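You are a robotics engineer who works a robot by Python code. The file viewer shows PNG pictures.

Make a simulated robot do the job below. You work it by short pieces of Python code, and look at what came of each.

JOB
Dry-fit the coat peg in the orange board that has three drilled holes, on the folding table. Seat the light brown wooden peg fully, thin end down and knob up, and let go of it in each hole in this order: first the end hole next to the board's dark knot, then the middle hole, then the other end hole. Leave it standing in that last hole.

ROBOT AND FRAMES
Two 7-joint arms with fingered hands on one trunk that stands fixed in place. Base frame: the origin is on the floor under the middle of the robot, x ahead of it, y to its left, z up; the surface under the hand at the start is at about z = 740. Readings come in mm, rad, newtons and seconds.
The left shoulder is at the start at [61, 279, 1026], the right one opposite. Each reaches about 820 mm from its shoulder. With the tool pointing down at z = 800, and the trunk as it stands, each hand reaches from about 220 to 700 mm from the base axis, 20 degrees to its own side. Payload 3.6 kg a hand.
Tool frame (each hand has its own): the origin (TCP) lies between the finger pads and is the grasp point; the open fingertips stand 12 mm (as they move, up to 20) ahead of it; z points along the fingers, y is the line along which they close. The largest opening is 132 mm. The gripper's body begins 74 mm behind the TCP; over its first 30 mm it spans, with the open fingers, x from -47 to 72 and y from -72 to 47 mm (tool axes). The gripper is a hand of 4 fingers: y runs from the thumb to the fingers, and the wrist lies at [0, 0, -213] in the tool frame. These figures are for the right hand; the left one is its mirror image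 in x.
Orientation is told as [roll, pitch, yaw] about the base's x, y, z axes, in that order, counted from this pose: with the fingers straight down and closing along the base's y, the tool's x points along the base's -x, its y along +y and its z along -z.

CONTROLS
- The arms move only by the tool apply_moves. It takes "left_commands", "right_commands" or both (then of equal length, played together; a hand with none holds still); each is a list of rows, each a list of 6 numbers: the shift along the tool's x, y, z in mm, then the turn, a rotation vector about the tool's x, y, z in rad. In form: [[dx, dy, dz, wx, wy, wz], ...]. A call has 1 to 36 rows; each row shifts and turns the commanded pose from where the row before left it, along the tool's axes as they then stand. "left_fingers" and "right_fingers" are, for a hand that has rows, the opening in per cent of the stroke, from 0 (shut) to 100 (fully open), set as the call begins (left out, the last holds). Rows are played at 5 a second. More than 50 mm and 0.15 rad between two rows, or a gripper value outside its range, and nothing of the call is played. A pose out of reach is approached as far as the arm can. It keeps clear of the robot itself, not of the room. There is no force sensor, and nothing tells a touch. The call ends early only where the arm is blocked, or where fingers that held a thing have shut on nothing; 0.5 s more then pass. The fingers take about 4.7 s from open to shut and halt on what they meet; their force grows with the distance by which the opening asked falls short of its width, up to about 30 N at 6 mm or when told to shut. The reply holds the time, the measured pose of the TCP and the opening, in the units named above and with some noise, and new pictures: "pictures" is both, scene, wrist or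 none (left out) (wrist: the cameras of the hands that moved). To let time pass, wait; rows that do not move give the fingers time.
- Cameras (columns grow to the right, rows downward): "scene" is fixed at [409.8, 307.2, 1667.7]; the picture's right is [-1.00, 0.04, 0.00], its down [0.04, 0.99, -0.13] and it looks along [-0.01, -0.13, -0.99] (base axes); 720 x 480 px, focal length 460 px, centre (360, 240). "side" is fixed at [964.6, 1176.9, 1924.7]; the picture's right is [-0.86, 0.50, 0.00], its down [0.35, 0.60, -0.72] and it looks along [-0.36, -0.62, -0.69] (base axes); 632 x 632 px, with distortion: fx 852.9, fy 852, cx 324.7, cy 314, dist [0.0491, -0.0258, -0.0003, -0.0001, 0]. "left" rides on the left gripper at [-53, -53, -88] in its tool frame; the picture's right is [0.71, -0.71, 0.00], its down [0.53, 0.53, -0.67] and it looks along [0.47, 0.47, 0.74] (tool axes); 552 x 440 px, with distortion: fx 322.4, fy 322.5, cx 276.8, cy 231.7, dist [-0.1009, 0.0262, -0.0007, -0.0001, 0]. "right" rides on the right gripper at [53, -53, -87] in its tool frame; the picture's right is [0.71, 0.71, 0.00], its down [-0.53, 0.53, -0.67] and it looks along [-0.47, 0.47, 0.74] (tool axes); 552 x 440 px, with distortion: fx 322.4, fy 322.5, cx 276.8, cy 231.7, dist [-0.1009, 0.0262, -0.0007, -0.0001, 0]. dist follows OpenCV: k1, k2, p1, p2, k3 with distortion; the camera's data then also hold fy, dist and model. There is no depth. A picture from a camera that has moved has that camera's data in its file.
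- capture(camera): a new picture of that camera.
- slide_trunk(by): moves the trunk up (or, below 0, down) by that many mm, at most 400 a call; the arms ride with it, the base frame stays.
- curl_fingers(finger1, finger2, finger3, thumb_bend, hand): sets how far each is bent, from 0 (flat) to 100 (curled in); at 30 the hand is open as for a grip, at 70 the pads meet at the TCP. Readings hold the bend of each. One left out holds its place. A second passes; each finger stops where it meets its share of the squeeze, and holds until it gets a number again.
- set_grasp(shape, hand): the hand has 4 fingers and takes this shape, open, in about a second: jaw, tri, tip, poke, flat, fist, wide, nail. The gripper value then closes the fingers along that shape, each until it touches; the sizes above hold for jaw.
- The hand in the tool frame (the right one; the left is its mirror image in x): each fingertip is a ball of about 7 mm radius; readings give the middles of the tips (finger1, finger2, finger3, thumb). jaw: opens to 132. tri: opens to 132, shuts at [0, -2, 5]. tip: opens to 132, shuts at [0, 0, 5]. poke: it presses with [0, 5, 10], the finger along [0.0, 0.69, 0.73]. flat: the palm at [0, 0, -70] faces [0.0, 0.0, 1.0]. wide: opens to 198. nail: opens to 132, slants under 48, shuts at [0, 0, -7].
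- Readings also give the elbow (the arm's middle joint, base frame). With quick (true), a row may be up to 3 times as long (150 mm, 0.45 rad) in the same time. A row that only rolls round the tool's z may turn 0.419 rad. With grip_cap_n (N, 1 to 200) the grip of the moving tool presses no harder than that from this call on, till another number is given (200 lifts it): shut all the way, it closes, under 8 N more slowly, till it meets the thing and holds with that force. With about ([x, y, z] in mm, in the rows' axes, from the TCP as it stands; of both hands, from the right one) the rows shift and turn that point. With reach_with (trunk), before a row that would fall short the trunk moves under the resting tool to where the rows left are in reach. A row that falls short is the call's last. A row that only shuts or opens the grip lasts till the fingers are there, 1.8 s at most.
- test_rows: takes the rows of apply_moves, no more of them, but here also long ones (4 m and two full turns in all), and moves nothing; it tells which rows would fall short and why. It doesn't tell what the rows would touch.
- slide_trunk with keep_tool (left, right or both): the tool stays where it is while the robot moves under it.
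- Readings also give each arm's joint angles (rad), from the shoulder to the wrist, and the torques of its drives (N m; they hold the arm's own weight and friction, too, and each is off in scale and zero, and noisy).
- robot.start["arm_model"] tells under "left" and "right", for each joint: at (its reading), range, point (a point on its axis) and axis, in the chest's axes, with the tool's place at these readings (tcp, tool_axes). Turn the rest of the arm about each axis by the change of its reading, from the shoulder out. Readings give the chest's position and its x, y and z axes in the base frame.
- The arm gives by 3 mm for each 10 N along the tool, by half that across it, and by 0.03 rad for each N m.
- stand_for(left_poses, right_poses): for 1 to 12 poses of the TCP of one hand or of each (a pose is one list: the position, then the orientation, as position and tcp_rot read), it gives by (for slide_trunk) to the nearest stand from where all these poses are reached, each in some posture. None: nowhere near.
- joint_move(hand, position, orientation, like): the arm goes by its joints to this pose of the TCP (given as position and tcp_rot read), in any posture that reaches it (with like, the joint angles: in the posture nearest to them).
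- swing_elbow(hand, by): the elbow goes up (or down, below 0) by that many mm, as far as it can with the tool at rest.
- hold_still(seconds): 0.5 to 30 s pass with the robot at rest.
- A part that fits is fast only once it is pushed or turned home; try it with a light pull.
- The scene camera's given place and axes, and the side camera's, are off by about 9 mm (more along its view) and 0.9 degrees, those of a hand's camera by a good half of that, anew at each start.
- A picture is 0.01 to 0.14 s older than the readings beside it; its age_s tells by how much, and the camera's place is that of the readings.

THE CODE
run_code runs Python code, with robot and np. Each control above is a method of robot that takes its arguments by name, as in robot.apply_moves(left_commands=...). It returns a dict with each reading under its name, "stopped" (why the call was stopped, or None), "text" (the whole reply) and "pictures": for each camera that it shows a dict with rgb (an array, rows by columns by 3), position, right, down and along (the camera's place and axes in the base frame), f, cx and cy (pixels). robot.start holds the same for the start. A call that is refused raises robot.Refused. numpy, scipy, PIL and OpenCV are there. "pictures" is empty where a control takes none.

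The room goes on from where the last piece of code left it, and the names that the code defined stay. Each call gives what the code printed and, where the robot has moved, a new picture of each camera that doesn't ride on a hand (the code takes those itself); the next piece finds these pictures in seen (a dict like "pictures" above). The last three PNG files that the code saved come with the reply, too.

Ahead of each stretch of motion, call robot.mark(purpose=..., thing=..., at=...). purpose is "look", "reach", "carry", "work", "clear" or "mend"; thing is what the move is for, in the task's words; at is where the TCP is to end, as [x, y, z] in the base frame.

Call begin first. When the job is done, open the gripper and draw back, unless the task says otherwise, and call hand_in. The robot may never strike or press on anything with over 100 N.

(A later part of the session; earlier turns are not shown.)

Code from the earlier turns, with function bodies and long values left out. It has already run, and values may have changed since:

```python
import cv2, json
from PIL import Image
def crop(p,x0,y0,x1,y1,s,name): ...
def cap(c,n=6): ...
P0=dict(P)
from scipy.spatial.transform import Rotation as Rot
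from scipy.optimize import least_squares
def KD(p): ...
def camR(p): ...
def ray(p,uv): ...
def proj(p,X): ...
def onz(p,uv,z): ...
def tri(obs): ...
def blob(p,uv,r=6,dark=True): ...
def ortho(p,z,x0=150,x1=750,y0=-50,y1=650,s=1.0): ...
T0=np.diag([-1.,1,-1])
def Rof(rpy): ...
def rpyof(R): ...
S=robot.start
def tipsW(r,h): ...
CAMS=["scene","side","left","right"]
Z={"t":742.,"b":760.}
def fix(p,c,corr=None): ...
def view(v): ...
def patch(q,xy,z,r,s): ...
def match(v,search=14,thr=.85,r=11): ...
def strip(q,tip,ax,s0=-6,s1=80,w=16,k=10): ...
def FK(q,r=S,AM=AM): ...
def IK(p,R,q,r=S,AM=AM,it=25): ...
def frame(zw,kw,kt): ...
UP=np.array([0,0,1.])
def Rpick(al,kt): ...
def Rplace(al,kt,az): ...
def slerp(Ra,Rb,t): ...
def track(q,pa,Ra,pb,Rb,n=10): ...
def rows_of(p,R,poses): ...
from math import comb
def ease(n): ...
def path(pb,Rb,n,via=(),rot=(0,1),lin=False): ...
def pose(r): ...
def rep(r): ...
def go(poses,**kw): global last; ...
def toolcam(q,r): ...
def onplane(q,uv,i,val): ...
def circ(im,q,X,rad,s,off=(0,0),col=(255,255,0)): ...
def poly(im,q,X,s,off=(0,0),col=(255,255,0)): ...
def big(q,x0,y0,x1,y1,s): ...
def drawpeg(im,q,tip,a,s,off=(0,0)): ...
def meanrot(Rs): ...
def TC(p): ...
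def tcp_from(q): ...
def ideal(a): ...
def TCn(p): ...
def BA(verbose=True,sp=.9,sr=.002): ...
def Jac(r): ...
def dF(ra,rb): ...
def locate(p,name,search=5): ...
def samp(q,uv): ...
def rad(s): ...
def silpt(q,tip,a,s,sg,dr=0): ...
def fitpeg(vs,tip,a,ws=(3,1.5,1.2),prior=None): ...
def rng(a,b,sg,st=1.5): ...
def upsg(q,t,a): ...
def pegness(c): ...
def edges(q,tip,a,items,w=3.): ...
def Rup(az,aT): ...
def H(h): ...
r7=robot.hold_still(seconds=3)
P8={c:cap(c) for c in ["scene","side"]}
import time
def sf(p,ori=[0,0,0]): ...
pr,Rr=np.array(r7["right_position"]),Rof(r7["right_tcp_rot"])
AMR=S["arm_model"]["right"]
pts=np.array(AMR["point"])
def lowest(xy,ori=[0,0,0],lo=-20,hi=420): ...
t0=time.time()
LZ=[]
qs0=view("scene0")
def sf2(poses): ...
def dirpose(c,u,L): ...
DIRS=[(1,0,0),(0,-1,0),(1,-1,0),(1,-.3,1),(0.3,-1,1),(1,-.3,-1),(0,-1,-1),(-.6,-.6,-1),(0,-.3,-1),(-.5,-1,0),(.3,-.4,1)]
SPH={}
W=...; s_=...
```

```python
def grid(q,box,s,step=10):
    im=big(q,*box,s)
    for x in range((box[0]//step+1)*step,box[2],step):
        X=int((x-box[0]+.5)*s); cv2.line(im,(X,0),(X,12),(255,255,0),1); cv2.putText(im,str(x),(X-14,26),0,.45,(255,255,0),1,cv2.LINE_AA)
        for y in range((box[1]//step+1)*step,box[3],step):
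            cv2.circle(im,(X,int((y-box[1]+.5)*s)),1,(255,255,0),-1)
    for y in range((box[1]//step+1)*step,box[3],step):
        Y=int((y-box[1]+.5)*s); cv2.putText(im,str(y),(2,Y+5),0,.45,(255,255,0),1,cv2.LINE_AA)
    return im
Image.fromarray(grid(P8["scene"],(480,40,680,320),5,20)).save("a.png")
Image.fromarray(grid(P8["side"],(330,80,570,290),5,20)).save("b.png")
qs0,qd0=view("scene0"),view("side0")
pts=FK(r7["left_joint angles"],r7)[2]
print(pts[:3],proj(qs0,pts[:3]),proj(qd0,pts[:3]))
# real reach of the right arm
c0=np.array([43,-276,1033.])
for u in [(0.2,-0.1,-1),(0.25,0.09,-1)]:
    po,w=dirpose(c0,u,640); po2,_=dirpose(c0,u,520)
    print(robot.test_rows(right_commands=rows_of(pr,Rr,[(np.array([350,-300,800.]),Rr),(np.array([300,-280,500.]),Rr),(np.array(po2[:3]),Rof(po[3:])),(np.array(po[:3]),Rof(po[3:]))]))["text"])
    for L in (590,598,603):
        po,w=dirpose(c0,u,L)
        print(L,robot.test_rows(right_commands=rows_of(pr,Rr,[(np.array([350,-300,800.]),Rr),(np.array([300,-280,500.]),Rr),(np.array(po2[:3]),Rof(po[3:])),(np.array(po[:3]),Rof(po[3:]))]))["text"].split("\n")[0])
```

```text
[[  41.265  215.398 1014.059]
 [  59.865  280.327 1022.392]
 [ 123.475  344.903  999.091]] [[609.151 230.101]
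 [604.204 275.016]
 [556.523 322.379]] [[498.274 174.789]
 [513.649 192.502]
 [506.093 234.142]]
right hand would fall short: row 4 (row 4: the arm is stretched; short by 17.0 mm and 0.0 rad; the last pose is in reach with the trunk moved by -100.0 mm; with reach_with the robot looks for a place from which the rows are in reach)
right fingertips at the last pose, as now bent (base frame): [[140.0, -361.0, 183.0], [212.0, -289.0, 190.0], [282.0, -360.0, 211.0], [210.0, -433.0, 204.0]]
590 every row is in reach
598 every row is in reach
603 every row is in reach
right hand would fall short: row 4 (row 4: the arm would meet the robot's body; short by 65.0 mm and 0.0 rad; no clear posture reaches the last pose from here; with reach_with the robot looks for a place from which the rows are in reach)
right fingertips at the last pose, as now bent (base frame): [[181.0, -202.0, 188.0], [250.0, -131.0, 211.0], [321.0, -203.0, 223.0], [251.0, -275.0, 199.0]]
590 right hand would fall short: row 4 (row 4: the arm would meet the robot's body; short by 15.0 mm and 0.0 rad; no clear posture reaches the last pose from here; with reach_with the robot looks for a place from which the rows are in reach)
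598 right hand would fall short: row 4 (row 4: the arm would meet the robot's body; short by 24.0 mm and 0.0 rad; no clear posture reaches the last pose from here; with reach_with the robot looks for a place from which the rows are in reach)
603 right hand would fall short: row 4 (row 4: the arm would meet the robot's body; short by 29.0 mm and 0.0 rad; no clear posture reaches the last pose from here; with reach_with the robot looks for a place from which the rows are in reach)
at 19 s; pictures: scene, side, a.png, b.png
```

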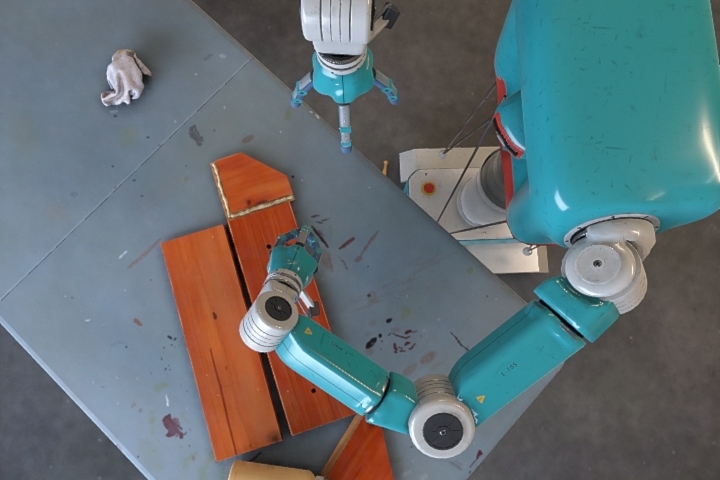

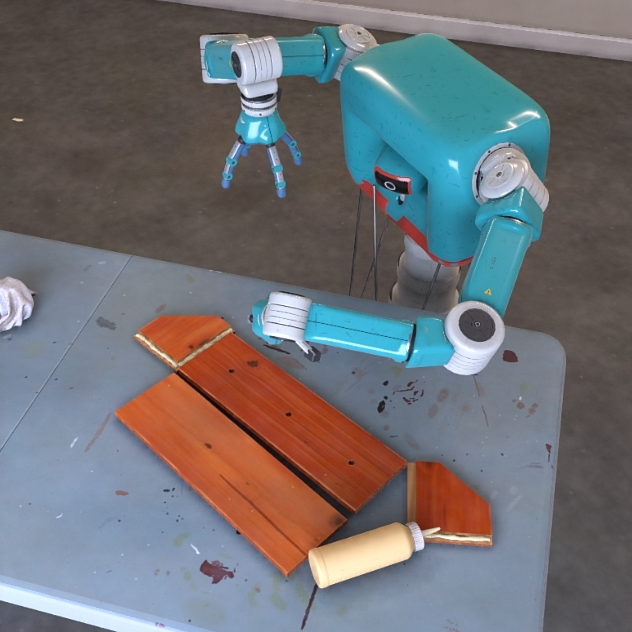

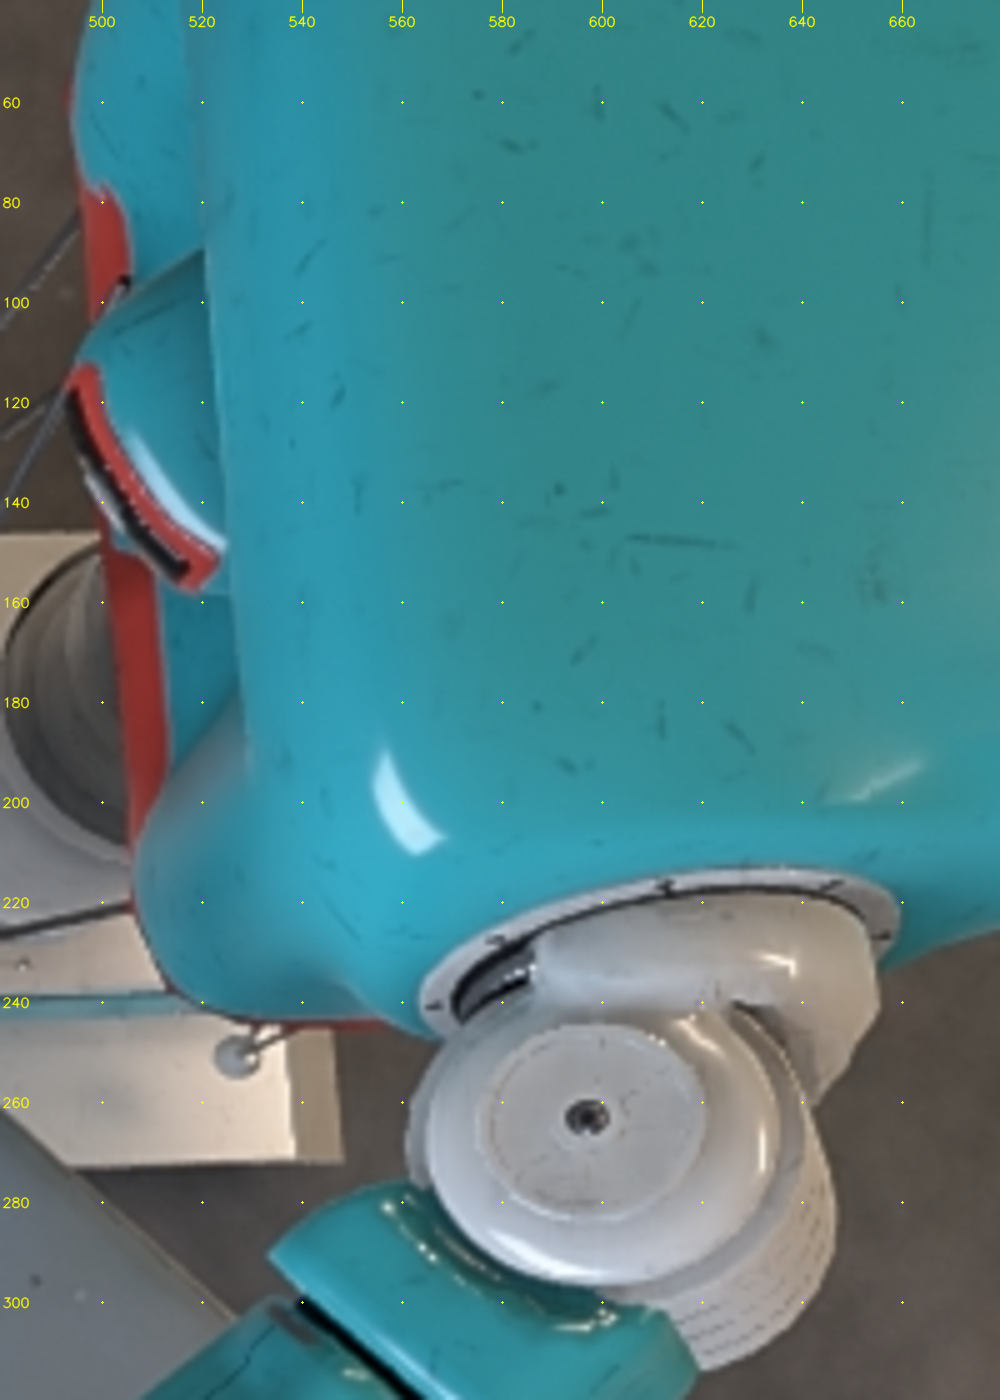

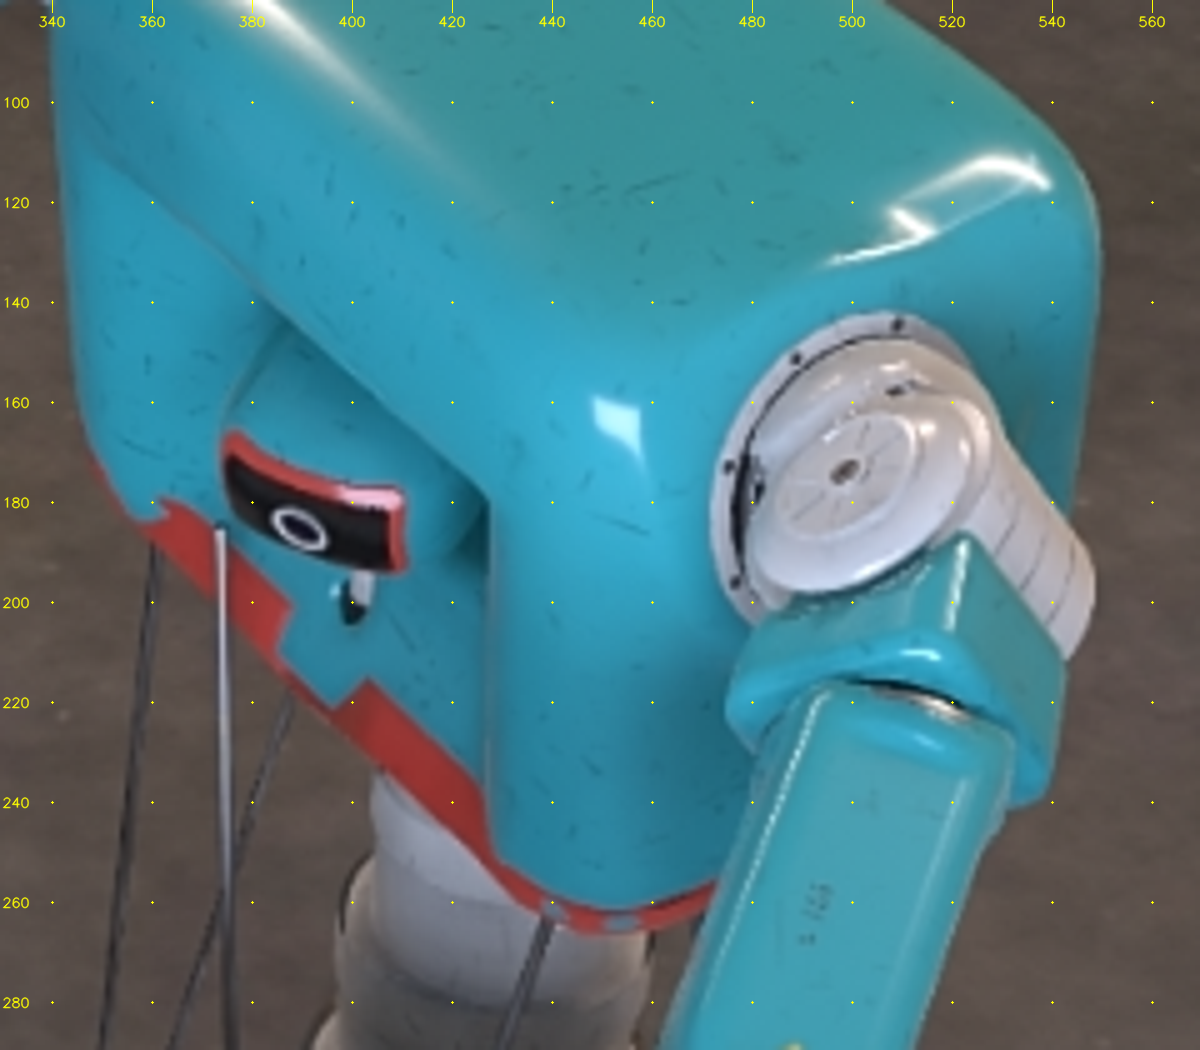

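```python
def bis(f,bad,good,tol=1):
    if not f(good): return None
    while abs(good-bad)>tol:
        m=(good+bad)/2
        if f(m): good=m
        else: bad=m
    return round(good)
for yaw in (0,45,90,135,180):
    o=[0,0,np.radians(yaw)]
    print("yaw",yaw,"min x",[(y,bis(lambda x:sf((x,y,150),o) is not None,200,400)) for y in (-150,-200,-240,-280,-310)],"max y",bis(lambda y:sf((150,y,150),o) is not None,-200,-420),"min z",bis(lambda z:sf((230,-210,z),o) is not None,150,330))
# pointing at the base
for pit in (20,40,60):
    Rt=Rot.from_euler("y",pit,degrees=True).as_matrix()@Rof([0,0,np.radians(135)])
    print(pit,Rt[:,2],bis(lambda x:sf((x,-200,200),rpyof(Rt)) is not None,200,350))
Cc=np.array(r7["chest axes"]).T; cc=np.array(r7["chest position"])
def toC(X): return (X-cc)@Cc
for nm,a_,b_ in [("cap",(596.5,262.8),(498.5,173.3)),("scr1",(613,217),(509,144.3)),("scr2",(579,228),(489,151)),("scr3",(566.5,240.5),(475.2,172.8)),("rod",(507,221),(440,262)),("face",(519,157.5),(409.5,194)),("notch",(529,192),(427.5,180))]:
    X,e=tri([(qs0,a_),(qd0,b_)]); print(nm,X.round(),toC(X).round(),e)
```

```text
yaw 0 min x [(-150, 334), (-200, 334), (-240, 293), (-280, 262), (-310, 201)] max y -303 min z 255
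yaw 45 min x [(-150, 312), (-200, 313), (-240, 313), (-280, 307), (-310, 201)] max y -282 min z 256
yaw 90 min x [(-150, 334), (-200, 334), (-240, 282), (-280, 262), (-310, 201)] max y -303 min z 255
yaw 135 min x [(-150, 312), (-200, 313), (-240, 313), (-280, 308), (-310, 201)] max y -283 min z 256
yaw 180 min x [(-150, 334), (-200, 334), (-240, 294), (-280, 262), (-310, 201)] max y -304 min z 256
20 [-0.342  0.    -0.94 ] 312
40 [-0.643  0.    -0.766] None
60 [-0.866  0.    -0.5  ] None
cap [  91.  266. 1065.] [ 63. 265.  57.] [array([0.2, 0.1]), array([-0.2,  0.1])]
scr1 [  49.  214. 1074.] [ 21. 213.  62.] [array([14.2,  4.7]), array([-9.9,  3.2])]
scr2 [ 106.  229. 1089.] [ 76. 228.  82.] [array([12.4,  4.7]), array([-9. ,  2.5])]
scr3 [ 120.  235. 1056.] [ 93. 234.  51.] [array([2.8, 1.1]), array([-2.1,  0.6])]
rod [110. 161. 792.] [ 110.  160. -212.] [array([2.3, 1.1]), array([-2.4,  0.3])]
face [125.  68. 908.] [113.  67. -96.] [array([-0.8, -0.3]), array([ 0.7, -0.1])]
notch [ 149.  151. 1001.] [128. 150.  -0.] [array([-1.3, -0.5]), array([ 1.1, -0.2])]
at 19 s; pictures: scene, side
```

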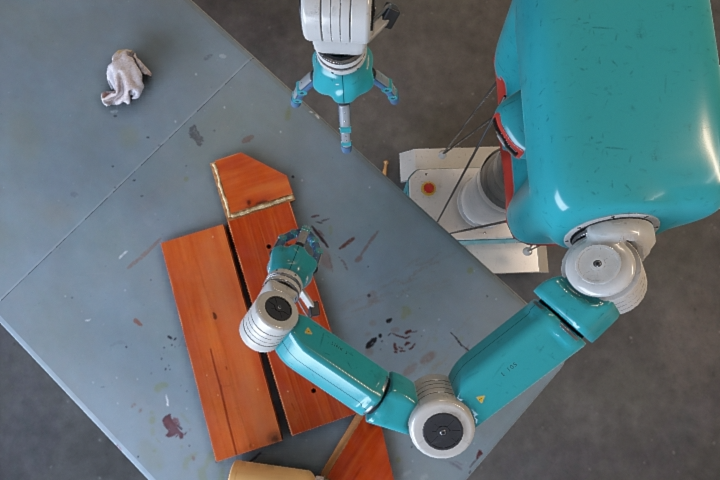

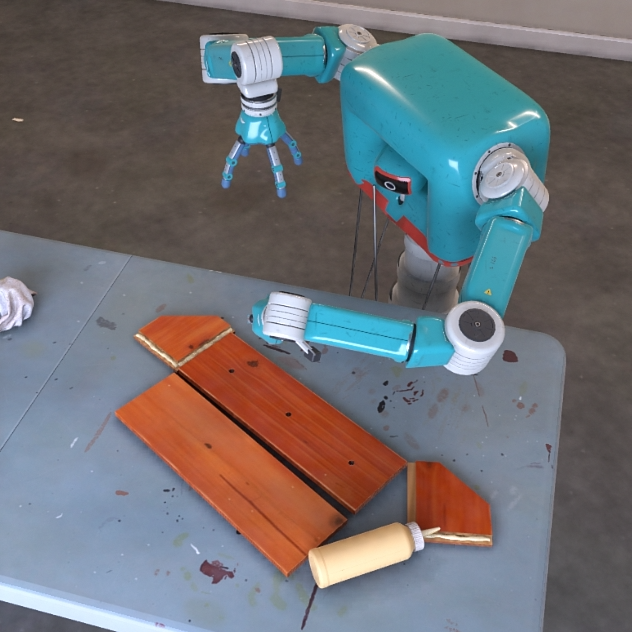

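```python
def okrows(poses):
    t=robot.test_rows(right_commands=rows_of(pr,Rr,poses))["text"].split("\n")[0]; return t
def probeR(ang):
    z=np.array([-np.sin(ang),np.cos(ang),0]); f=np.array([-np.cos(ang),-np.sin(ang),0])
    return Cc@np.c_[f,np.cross(z,f),z]
Rq=probeR(np.radians(20)); ft=np.array([73,0,5.])
def ptest(xc,yc,zc,v=False):
    X=cc+Cc@[xc,yc,zc]; X0=cc+Cc@[200,yc,zc]
    t=okrows([(X0-Rq@ft,Rq),(X-Rq@ft,Rq)])
    if v: print(t)
    return t.startswith("every")
ptest(100,100,0,True); ptest(100,200,0,True)
t0=time.time()
for zc in (0,-50,-120):
    print(zc,[(y,bis(lambda x:ptest(x,y,zc),70,198)) for y in (100,140,160,175,190,205,220,235)],round(time.time()-t0))
```

```text
right hand would fall short: row 2 (row 2: the arm would meet the robot's body; short by 21.0 mm and 0.0 rad; the last pose is in reach with the trunk moved by -150.0 mm; with reach_with the robot looks for a place from which the rows are in reach)
right hand would fall short: row 2 (row 2: the arm would meet the robot's body; short by 21.0 mm and 0.0 rad; the last pose is in reach with the trunk moved by -150.0 mm; with reach_with the robot looks for a place from which the rows are in reach)
0 [(100, 119), (140, 118), (160, 119), (175, 119), (190, 119), (205, 116), (220, 109), (235, 98)] 16
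-50 [(100, 119), (140, 119), (160, 119), (175, 119), (190, 119), (205, 116), (220, 108), (235, 97)] 33
-120 [(100, 119), (140, 119), (160, 119), (175, 119), (190, 119), (205, 116), (220, 108), (235, 96)] 49
at 19 s; pictures: scene, side
```

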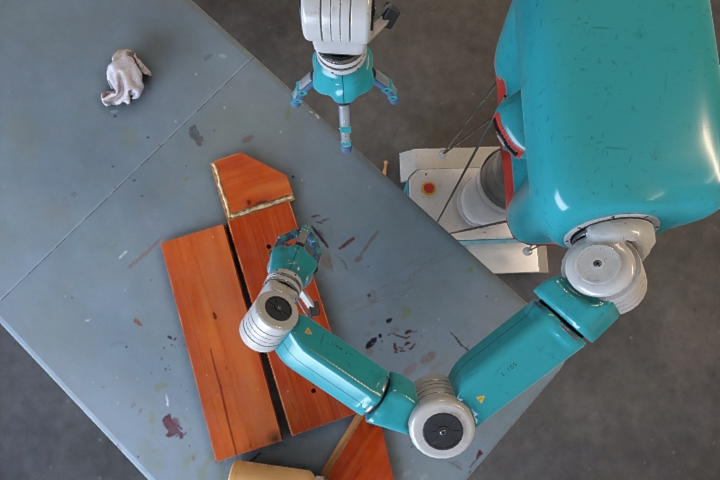

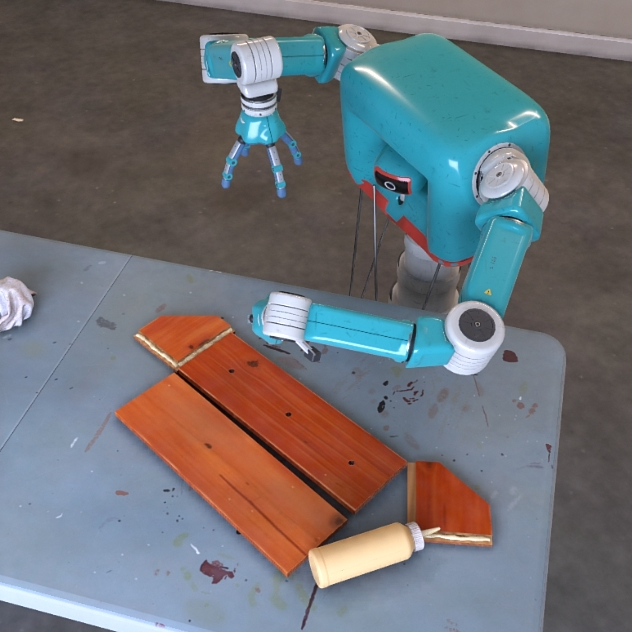

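```python
nrm=np.array([1,1,0])/2**.5; tng=np.array([-1,1,0])/2**.5
def edgeimg(q,z,t0=-350,t1=250,n0=245,n1=305,s=2,sn=4):
    Tg,Ng=np.meshgrid(np.arange(t0*s,t1*s)/s,np.arange(n0*sn,n1*sn)/sn); W=Tg.reshape(-1,1)*tng+Ng.reshape(-1,1)*nrm+UP*z
    C=(W-q["position"])@camR(q); uv=proj(q,W).astype(np.float32); uv[(C[:,2]<10)|(np.hypot(C[:,0],C[:,1])>1.5*C[:,2])]=-50
    im=cv2.remap(q["rgb"],uv[:,0].reshape(Tg.shape),uv[:,1].reshape(Tg.shape),cv2.INTER_CUBIC)
    for n in range(250,305,10):
        for x in range(0,im.shape[1],100): cv2.line(im,(x,(n-n0)*sn),(x+8,(n-n0)*sn),(255,255,0))
        cv2.putText(im,str(n),(10,(n-n0)*sn+5),0,.45,(255,255,0))
    return im
Image.fromarray(np.vstack([edgeimg(view(v),Z["t"]) for v in["scene0","side0","right0","left0","left1"]])).save("a.png")
for v in["scene0","side0","right0","left0","left1"]: print(v,view(v)["position"]@nrm,view(v)["position"][2]-Z["t"])
for q in ([2.85,1.2,-2.3,1.7,-1.1,1.3,1.7],[2.85,1.35,-2.4,1.6,-1.1,1.3,1.7],[2.6,1.3,-2.3,1.6,-1.1,1.4,1.7],[2.55,1.2,-2.2,1.6,-1.1,1.4,1.7]):
    x,Rx,pts,axs=FK(q,r7); print(q,x.round(),Rx[:,2].round(2),pts[3].round(),pts[5].round())
```

```text
scene0 506.0189412349838 933.4443206750638
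side0 1517.3952427617055 1180.1602481777218
right0 220.79996720477894 389.6912578912119
left0 500.1692171352135 369.6133769788397
left1 468.8226530879412 142.09962447474754
[2.85, 1.2, -2.3, 1.7, -1.1, 1.3, 1.7] [ 495.  300. 1145.] [ 0.48  0.14 -0.86] [ 155.  434. 1297.] [ 392.  270. 1329.]
[2.85, 1.35, -2.4, 1.6, -1.1, 1.3, 1.7] [ 506.  386. 1141.] [ 0.47  0.09 -0.88] [ 144.  474. 1271.] [ 406.  366. 1328.]
[2.6, 1.3, -2.3, 1.6, -1.1, 1.4, 1.7] [ 504.  387. 1055.] [ 0.23  0.16 -0.96] [ 189.  468. 1253.] [ 456.  354. 1260.]
[2.55, 1.2, -2.2, 1.6, -1.1, 1.4, 1.7] [ 514.  336. 1058.] [ 0.24  0.17 -0.95] [ 211.  443. 1260.] [ 463.  300. 1262.]
at 19 s; pictures: a.png
```

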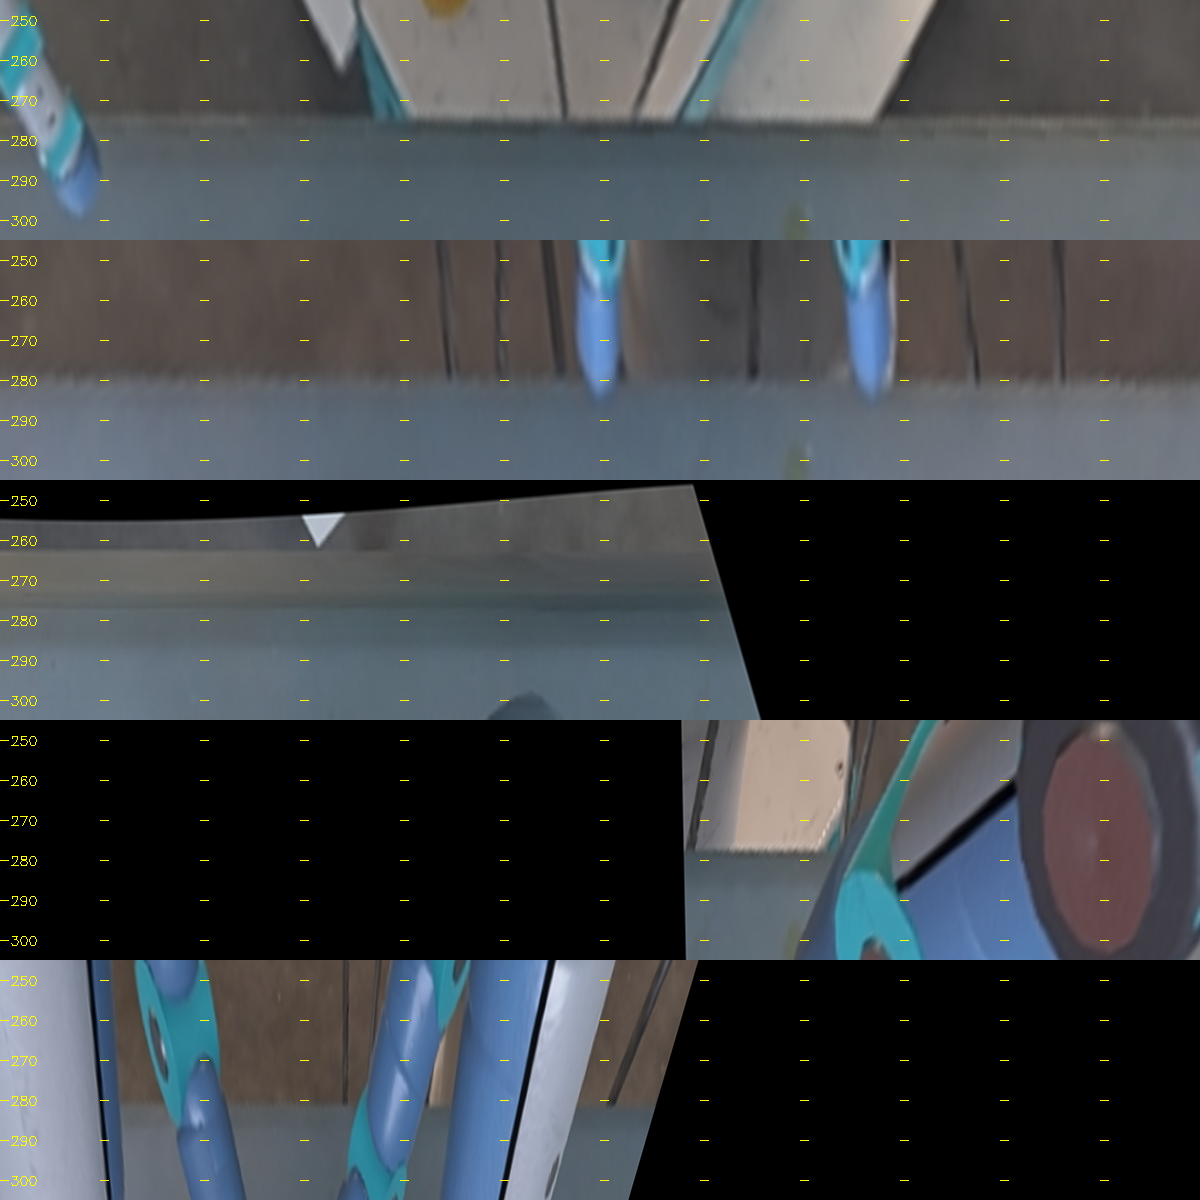

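```python
qr0=view("right0")
print([ (onz(qr0,uv,Z["t"])@tng).round(1) for uv in [(60,167),(30,100),(10,58)]],[(onz(qs0,uv,Z["t"])@tng).round(1) for uv in [(240,71),(100,204),(10,291)]])
def secimg(q,t,n0,n1,z0=650,z1=760,s=6):
    Ng,Zg=np.meshgrid(np.arange(n0*s,n1*s)/s,np.arange(z1*s,z0*s,-1)/s); W=t*tng+Ng.reshape(-1,1)*nrm+Zg.reshape(-1,1)*UP
    uv=proj(q,W).astype(np.float32); im=cv2.remap(q["rgb"],uv[:,0].reshape(Ng.shape),uv[:,1].reshape(Ng.shape),cv2.INTER_CUBIC)
    for n in range(n0,n1,10):
        cv2.putText(im,str(n),((n-n0)*s-12,14),0,.45,(255,255,0))
        for z in range(z0,z1,10): cv2.circle(im,((n-n0)*s,(z1-z)*s),1,(255,255,0),-1); cv2.putText(im,str(z),(0,(z1-z)*s+5),0,.45,(255,255,0))
    return im
ts=onz(qr0,(30,100),Z["t"])@tng
Image.fromarray(secimg(qr0,ts,240,360)).save("a.png")
crop(P0["right"],0,0,100,80,9,"b.png"); crop(P0["side"],0,540,220,632,5,"c.png")
```

```text
[np.float64(-601.9), np.float64(-599.6), np.float64(-600.1)] [np.float64(-597.3), np.float64(-601.2), np.float64(-601.3)]
at 19 s; pictures: a.png, b.png, c.png
```

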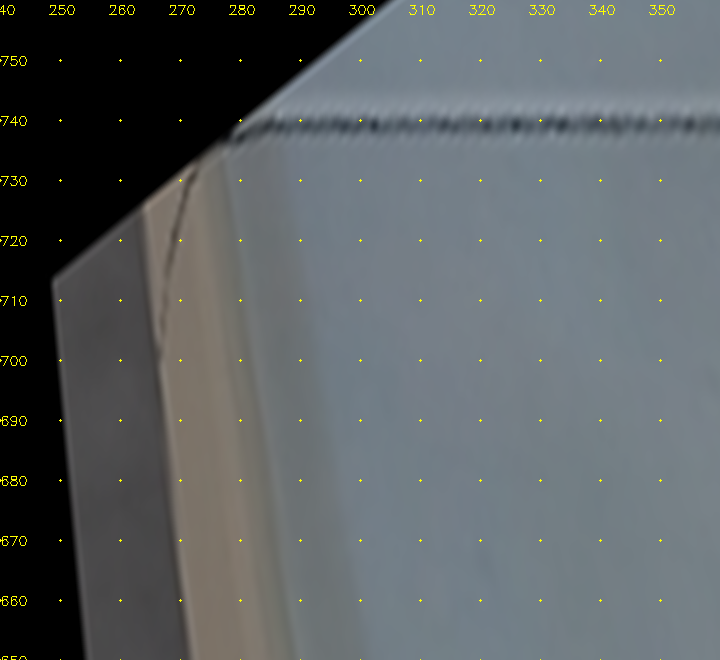

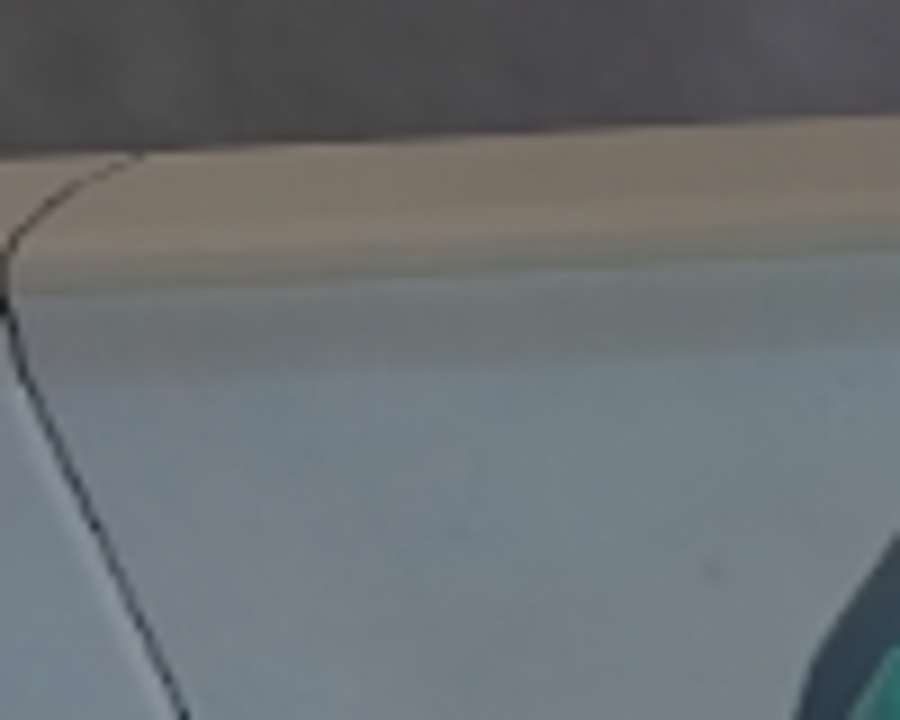

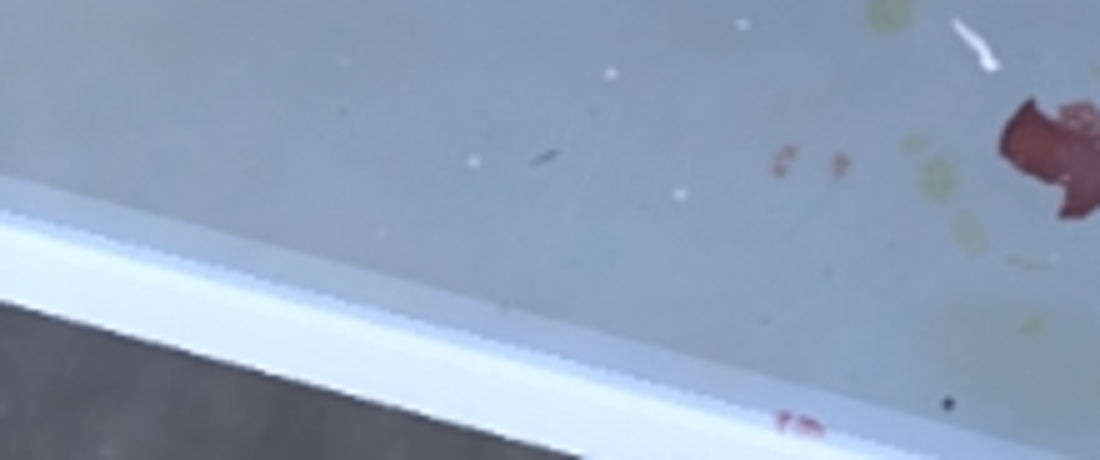

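```python
import warnings; warnings.filterwarnings("ignore")
FORCE=[100,-450,100,0,0,0]
def bisf(f,bad,good,tol=.15):
    if not f(good): return np.nan
    while abs(good-bad)>tol:
        m=(good+bad)/2
        if f(m): good=m
        else: bad=m
    return (good+bad)/2
def Rzf(z,f):
    z=np.array(z,float); z/=np.linalg.norm(z); f=np.array(f,float); f-=z*(f@z); f/=np.linalg.norm(f); return np.c_[f,np.cross(z,f),z]
def clear(X,Rq): return sf2([FORCE,list(np.array(X)-Rq@ft)+list(rpyof(Rq))]) is not None
t0=time.time()
# margin from the base's top front edge
Rq=Rzf([-.7,0,-.7],[0,1,0])
xf=bisf(lambda x:clear([x,-200,215],Rzf([-.5,0,-.85],[-1,0,0])),230,300); zt=bisf(lambda z:clear([225,-200,z],Rq),220,290)
dg=bisf(lambda k:clear([xf+k,-200,zt+k],Rq),-15,10); print("base",xf,zt,dg,"rho",-dg/.293)
Rq=Rzf([-.45,.9,0],[-1,0,0])
fx=[(z,bisf(lambda x:clear([x,150,z],Rq),120,260)) for z in (690,739,790,840)]; print(fx,np.arctan(np.polyfit(*np.array(fx).T,1)[0]))
Rq=Rzf([-.7,.7,0],[-1,0,0])
print([(y,round(bisf(lambda x:clear([x,y,739],Rq),120,240),1)) for y in (150,175,185,190,195,200,205,210)],time.time()-t0)
```

```text
Traceback (most recent call last):
  File "code33", line 5, in bisf
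    if not f(good): return np.nan
           ~^^^^^^
  File "code33", line 18, in <lambda>
    dg=bisf(lambda k:clear([xf+k,-200,zt+k],Rq),-15,10); print("base",xf,zt,dg,"rho",-dg/.293)
                     ~~~~~^^^^^^^^^^^^^^^^^^^^^
  File "code33", line 13, in clear
    def clear(X,Rq): return sf2([FORCE,list(np.array(X)-Rq@ft)+list(rpyof(Rq))]) is not None
                            ~~~^^^^^^^^^^^^^^^^^^^^^^^^^^^^^^^^^^^^^^^^^^^^^^^^^
  File "code27", line 3, in sf2
    return robot.stand_for(right_poses=[[float(v) for v in p] for p in poses])["by"]
           ~~~~~~~~~~~~~~~^^^^^^^^^^^^^^^^^^^^^^^^^^^^^^^^^^^^^^^^^^^^^^^^^^^^
Refused: NaN is not a number from -5000 to 5000
at 19 s; pictures: scene, side
```

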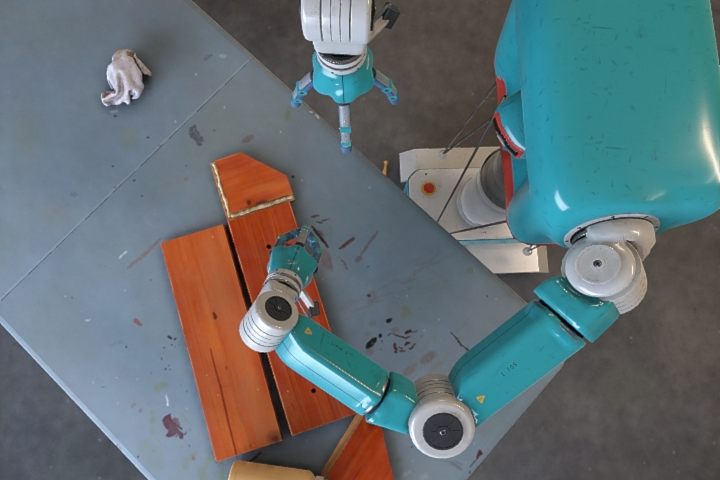

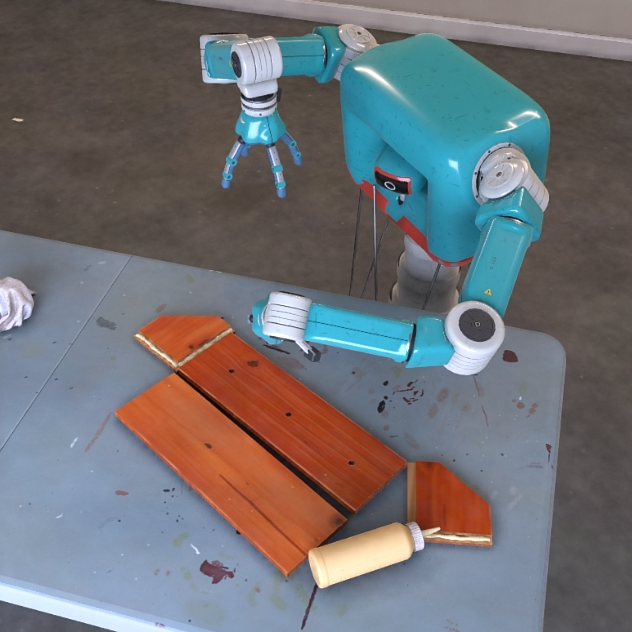

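```python
t0=time.time()
Rq=Rzf([-.35,0,-.94],[-1,0,0])
xf=bisf(lambda x:clear([x,-200,228],Rq),230,280); print(xf)
Rq2=Rzf([.35,0,-.94],[-1,0,0]); Rq0=Rzf([0,0,-1],[-1,0,0])
print("top",bisf(lambda z:clear([225,-200,z],Rq2),220,290),bisf(lambda z:clear([225,-200,z],Rq0),220,290),"face",bisf(lambda x:clear([x,-200,228],Rq0),230,280))
print([(x,round(bisf(lambda z:clear([x,-200,z],Rq0),215,270),1)) for x in (240,246,250,253,256,258,260)])
Rq=Rzf([-.45,.9,0],[-1,0,0])
fx=[(z,bisf(lambda x:clear([x,150,z],Rq),110,250)) for z in (690,739,790,840)]; print(fx)
Rq=Rzf([-.6,.8,0],[-1,0,0])
print([(y,round(bisf(lambda x:clear([x,y,739],Rq),120,215),1)) for y in (150,175,185,190,195,200,205,210)],time.time()-t0)
```

```text
260.908203125
top 250.283203125 250.693359375 face 260.126953125
[(240, 250.6), (246, 250.6), (250, 250.6), (253, 250.0), (256, 248.7), (258, 247.8), (260, 241.3)]
[(690, 153.818359375), (739, 170.908203125), (790, 188.544921875), (840, 205.771484375)]
[(150, 171.3), (175, 171.3), (185, 171.3), (190, 171.3), (195, 171.3), (200, 171.1), (205, 167.9), (210, 162.4)] 29.790436506271362
at 19 s; pictures: scene, side
```

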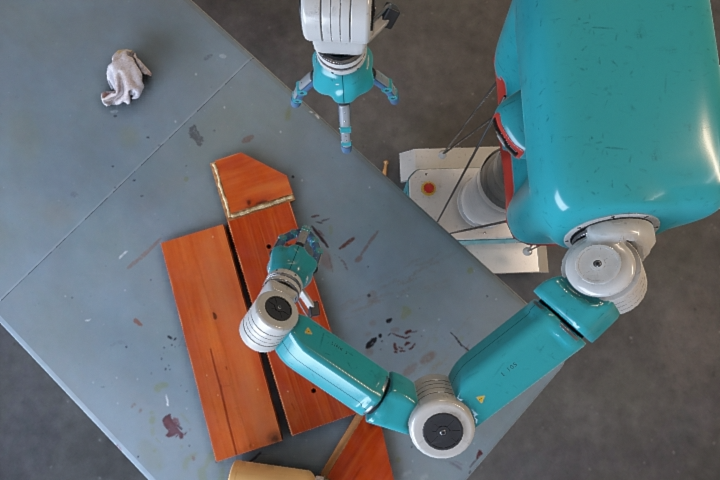

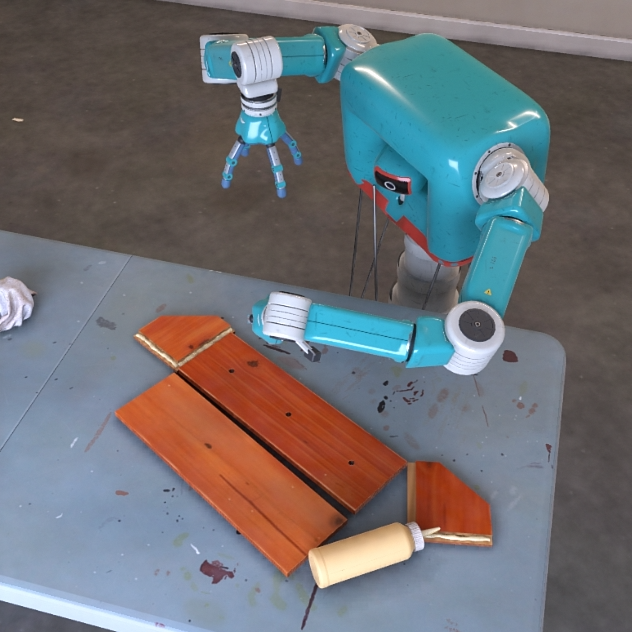

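```python
qL=np.array([2.6,1.2,-2.2,1.6,-1.1,1.4,1.7]); qa=np.array(r7["left_joint angles"])
for t in np.linspace(0,1,6): print(FK(qa+(qL-qa)*t,r7)[0].round(),end=" ")
xL,RL,_,_=FK(qL,r7)
C={"left":list(pose(r7)),"right":[np.array([418.3,9.6,1029.2]),Rr.copy()]}
def hp(r,h): return np.array(r[h+"_position"]),Rof(r[h+"_tcp_rot"])
def hpath(h,pb,Rb,n,via=(),rot=(0,1),lin=False,start=None):
    pa,Ra=start or C[h]; K=[pa]+list(via)+[pb]; m=len(K)-1; out=[]
    for s in ((np.arange(n)+1)/n if lin else ease(n)):
        out.append((sum(comb(m,i)*s**i*(1-s)**(m-i)*np.array(K[i],float) for i in range(m+1)),slerp(Ra,Rb,np.clip((s-rot[0])/(rot[1]-rot[0]),0,1))))
    return out
def hrep(r,h):
    p,R=hp(r,h)
    print(h,"t",r["clock"],"stopped",r["stopped"],"| p",p,"err",p-C[h][0],"rot err",Rot.from_matrix(R@C[h][1].T).as_rotvec()*1000,"gap",r[h+"_finger_gap"])
    print("  tips",r[h+"_fingertips"],"bend",r[h+"_bend"]); print("  q",r[h+"_joint angles"],"tau",r[h+"_joint torques"],"elbow",r[h+"_elbow"],"chest",r["chest position"],r["chest axes"][0])
def htest(h,poses): return robot.test_rows(**{h+"_commands":rows_of(*C[h],poses)})["text"].split("\n")[0]
def hgo(h,poses,fingers=None,**kw):
    global last
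    if fingers is not None: kw[h+"_fingers"]=fingers
    r=robot.apply_moves(**{h+"_commands":rows_of(*C[h],poses)},**kw); last=r
    C[h]=[poses[-1][0].copy(),poses[-1][1].copy()]; hrep(r,h)
    if r["stopped"] or "short" in r["text"]: print(r["text"].split("\n")[-3:])
    if r["stopped"]: C[h]=list(hp(r,h))
    return r
R45=Rof([0,0,np.radians(54)])
ps=hpath("right",np.array([320,-225,340.]),R45,26,via=[[400,-300,1000],[350,-300,750]])
print(np.array([[np.linalg.norm(r[:3]),np.linalg.norm(r[3:])] for r in rows_of(*C["right"],ps)]).max(0)); print(htest("right",ps))
q=np.array(r7["right_joint angles"])
for i,(p_,R_) in enumerate(ps):
    q,e=IK(p_,R_,q,r7,AMR)
    if i%3==1: pts=FK(q,r7,AMR)[2]; print(p_.round(),"n",(p_@nrm).round(),"elbow",pts[3].round(),q.round(2),round(e,3))
```

```text
[503. 182. 841.] [509. 174. 874.] [518. 190. 912.] [526. 225. 960.] [ 527.  273. 1019.] [ 514.  329. 1081.] [50.408  0.046]
every row is in reach
[ 417.   -8. 1027.] n 289.0 elbow [ 355. -276. 1150.] [ 1.97  0.52 -1.07  1.46  1.9  -1.86 -0.15] 0.0
[ 411.  -84. 1011.] n 231.0 elbow [ 337. -358. 1165.] [ 1.97  0.8  -1.2   1.71  2.   -1.73 -0.28] 0.0
[ 399. -170.  965.] n 162.0 elbow [ 302. -442. 1151.] [ 1.88  1.08 -1.27  1.98  1.98 -1.63 -0.49] 0.0
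[ 384. -229.  891.] n 110.0 elbow [ 270. -494. 1121.] [ 1.73  1.27 -1.36  2.17  1.85 -1.48 -0.69] 0.0
[ 368. -259.  791.] n 77.0 elbow [ 258. -516. 1079.] [ 1.53  1.31 -1.48  2.27  1.58 -1.31 -0.82] 0.0
[ 351. -266.  667.] n 60.0 elbow [ 269. -512. 1009.] [ 1.28  1.19 -1.62  2.2   1.22 -1.14 -0.87] 0.0
[ 335. -254.  522.] n 58.0 elbow [ 275. -477.  910.] [ 1.02  0.94 -1.71  1.89  0.93 -0.98 -0.96] 0.0
[ 324. -234.  392.] n 63.0 elbow [ 257. -416.  820.] [ 0.83  0.64 -1.74  1.41  0.85 -0.8  -1.14] 0.0
[ 320. -225.  340.] n 67.0 elbow [ 240. -379.  784.] [ 0.74  0.49 -1.72  1.13  0.87 -0.7  -1.29] 0.0
at 19 s; pictures: scene, side
```

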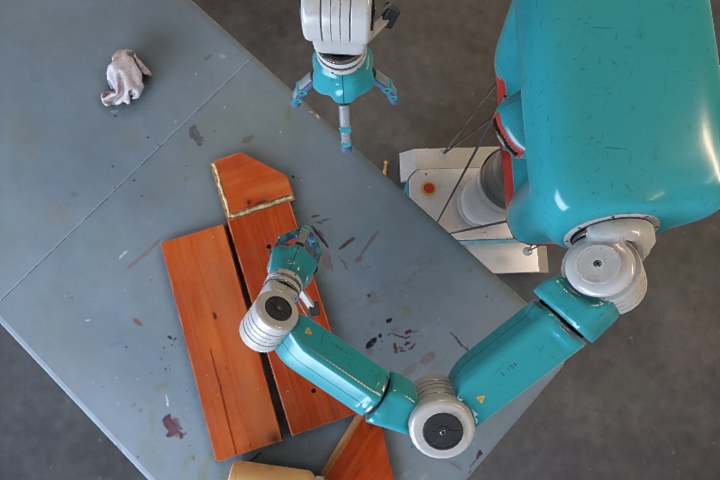

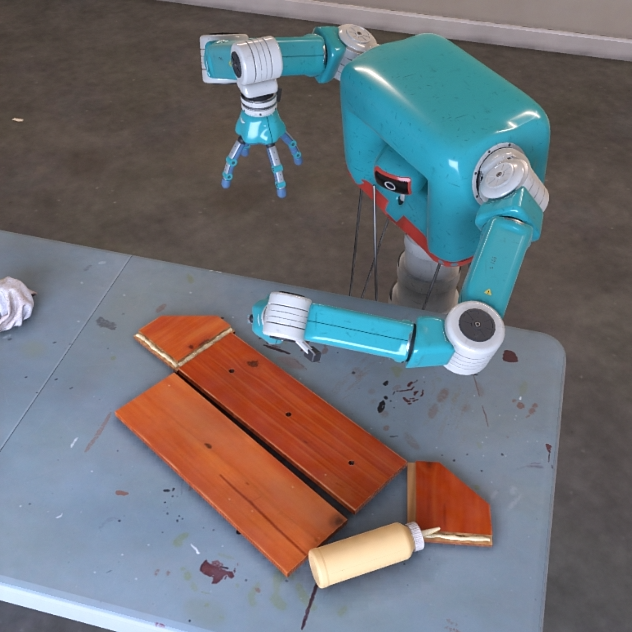

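```python
robot.mark(purpose="mend",thing="left arm clear of the table, to reach the peg on the floor",at=xL.round().tolist())
r8=robot.joint_move(hand="left",position=xL.tolist(),orientation=rpyof(RL).tolist(),like=qL.tolist()); C["left"]=[xL.copy(),Rof(rpyof(RL))]; hrep(r8,"left")
robot.mark(purpose="mend",thing="light brown wooden peg on the floor",at=[293,-213,20])
R45=Rof([0,0,np.radians(42)])
ps=hpath("right",np.array([318,-220,310.]),R45,30,via=[[400,-300,960],[345,-290,680]]); tt=htest("right",ps); print(tt)
if tt.startswith("every") and not r8["stopped"] and r8["left_joint angles"][0]>2.3:
    r9=hgo("right",ps,fingers=32)
    if not r9["stopped"]:
        r10=robot.slide_trunk(by=-170); print(r10["text"])
        P10={c:cap(c) for c in CAMS}; crop(P10["right"],0,0,552,440,2,"a.png")
```

```text
left t 22.7 stopped None | p [ 512.8  328.8 1080.8] err [-0.767 -0.262  0.028] rot err [ 0.029 -0.675  0.217] gap 10.3
  tips [[-5.4, 0.4, 4.2], [0.0, 8.9, 3.9], [7.3, 0.3, 4.5], [-0.1, -9.3, 2.8]] bend [71.0, 69.0, 70.0, 66.0]
  q [2.569, 1.218, -2.147, 1.604, -1.126, 1.426, 1.712] tau [7.43, -0.9, 4.15, -3.59, -0.24, 0.01, 0.01] elbow [207.7, 449.5, 1264.7] chest [22.0, 0.9, 1014.8] [0.9948, -0.0001, -0.1015]
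every row is in reach
right t 29.9 stopped None | p [ 318.2 -219.9  311. ] err [0.2 0.1 1. ] rot err [ 0.149  2.824 -1.04 ] gap 41.1
  tips [[27.1, 0.3, 5.4], [1.0, 27.1, 5.0], [-26.6, -0.9, 4.9], [-0.7, -28.4, 5.5]] bend [57.0, 57.0, 57.0, 57.0]
  q [0.661, 0.396, -1.625, 0.942, 0.885, -0.677, -1.227] tau [9.11, 2.59, 1.91, 1.86, -0.08, -0.17, 0.01] elbow [217.0, -356.6, 759.7] chest [21.3, 0.4, 1015.1] [0.9948, 0.0001, -0.102]
clock: 32.6
left_position: [514.2, 329.6, 911.7]
left_tcp_rot: [-0.292, 0.177, 2.607]
left_finger_gap: 8.6
left_shape: jaw
left_bend: [71.0, 70.0, 70.0, 67.0]
left_fingertips: [[-5.4, 0.4, 4.2], [-0.6, 8.9, 3.9], [8.7, -0.3, 3.4], [0.2, -10.2, 4.5]]
left_joint angles: [2.232, 1.408, -1.293, 1.761, -1.395, 1.85, 1.901]
left_joint torques: [6.65, -0.28, 4.33, -2.06, -0.3, -0.09, 0.01]
left_elbow: [273.3, 495.4, 1004.8]
right_position: [317.7, -220.2, 141.9]
right_tcp_rot: [0.0, 0.002, 0.732]
right_finger_gap: 41.1
right_shape: jaw
right_bend: [57.0, 57.0, 57.0, 57.0]
right_fingertips: [[27.1, 0.3, 5.4], [1.0, 27.1, 5.0], [-26.6, -0.9, 4.9], [-0.7, -28.4, 5.5]]
right_joint angles: [0.656, 0.492, -1.358, 1.127, 0.62, -0.81, -1.203]
right_joint torques: [6.38, 2.16, 1.96, 2.52, 0.01, -0.03, -0.09]
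right_elbow: [214.7, -384.5, 573.2]
trunk travel left (down, up): [-123.0, 553.0]
chest position: [60.4, 0.0, 845.7]
chest axes: [[0.9586, 0.0, -0.2846], [0.0, 1.0, 0.0], [0.2846, 0.0, 0.9586]]
at 33 s; pictures: scene, side, a.png
```

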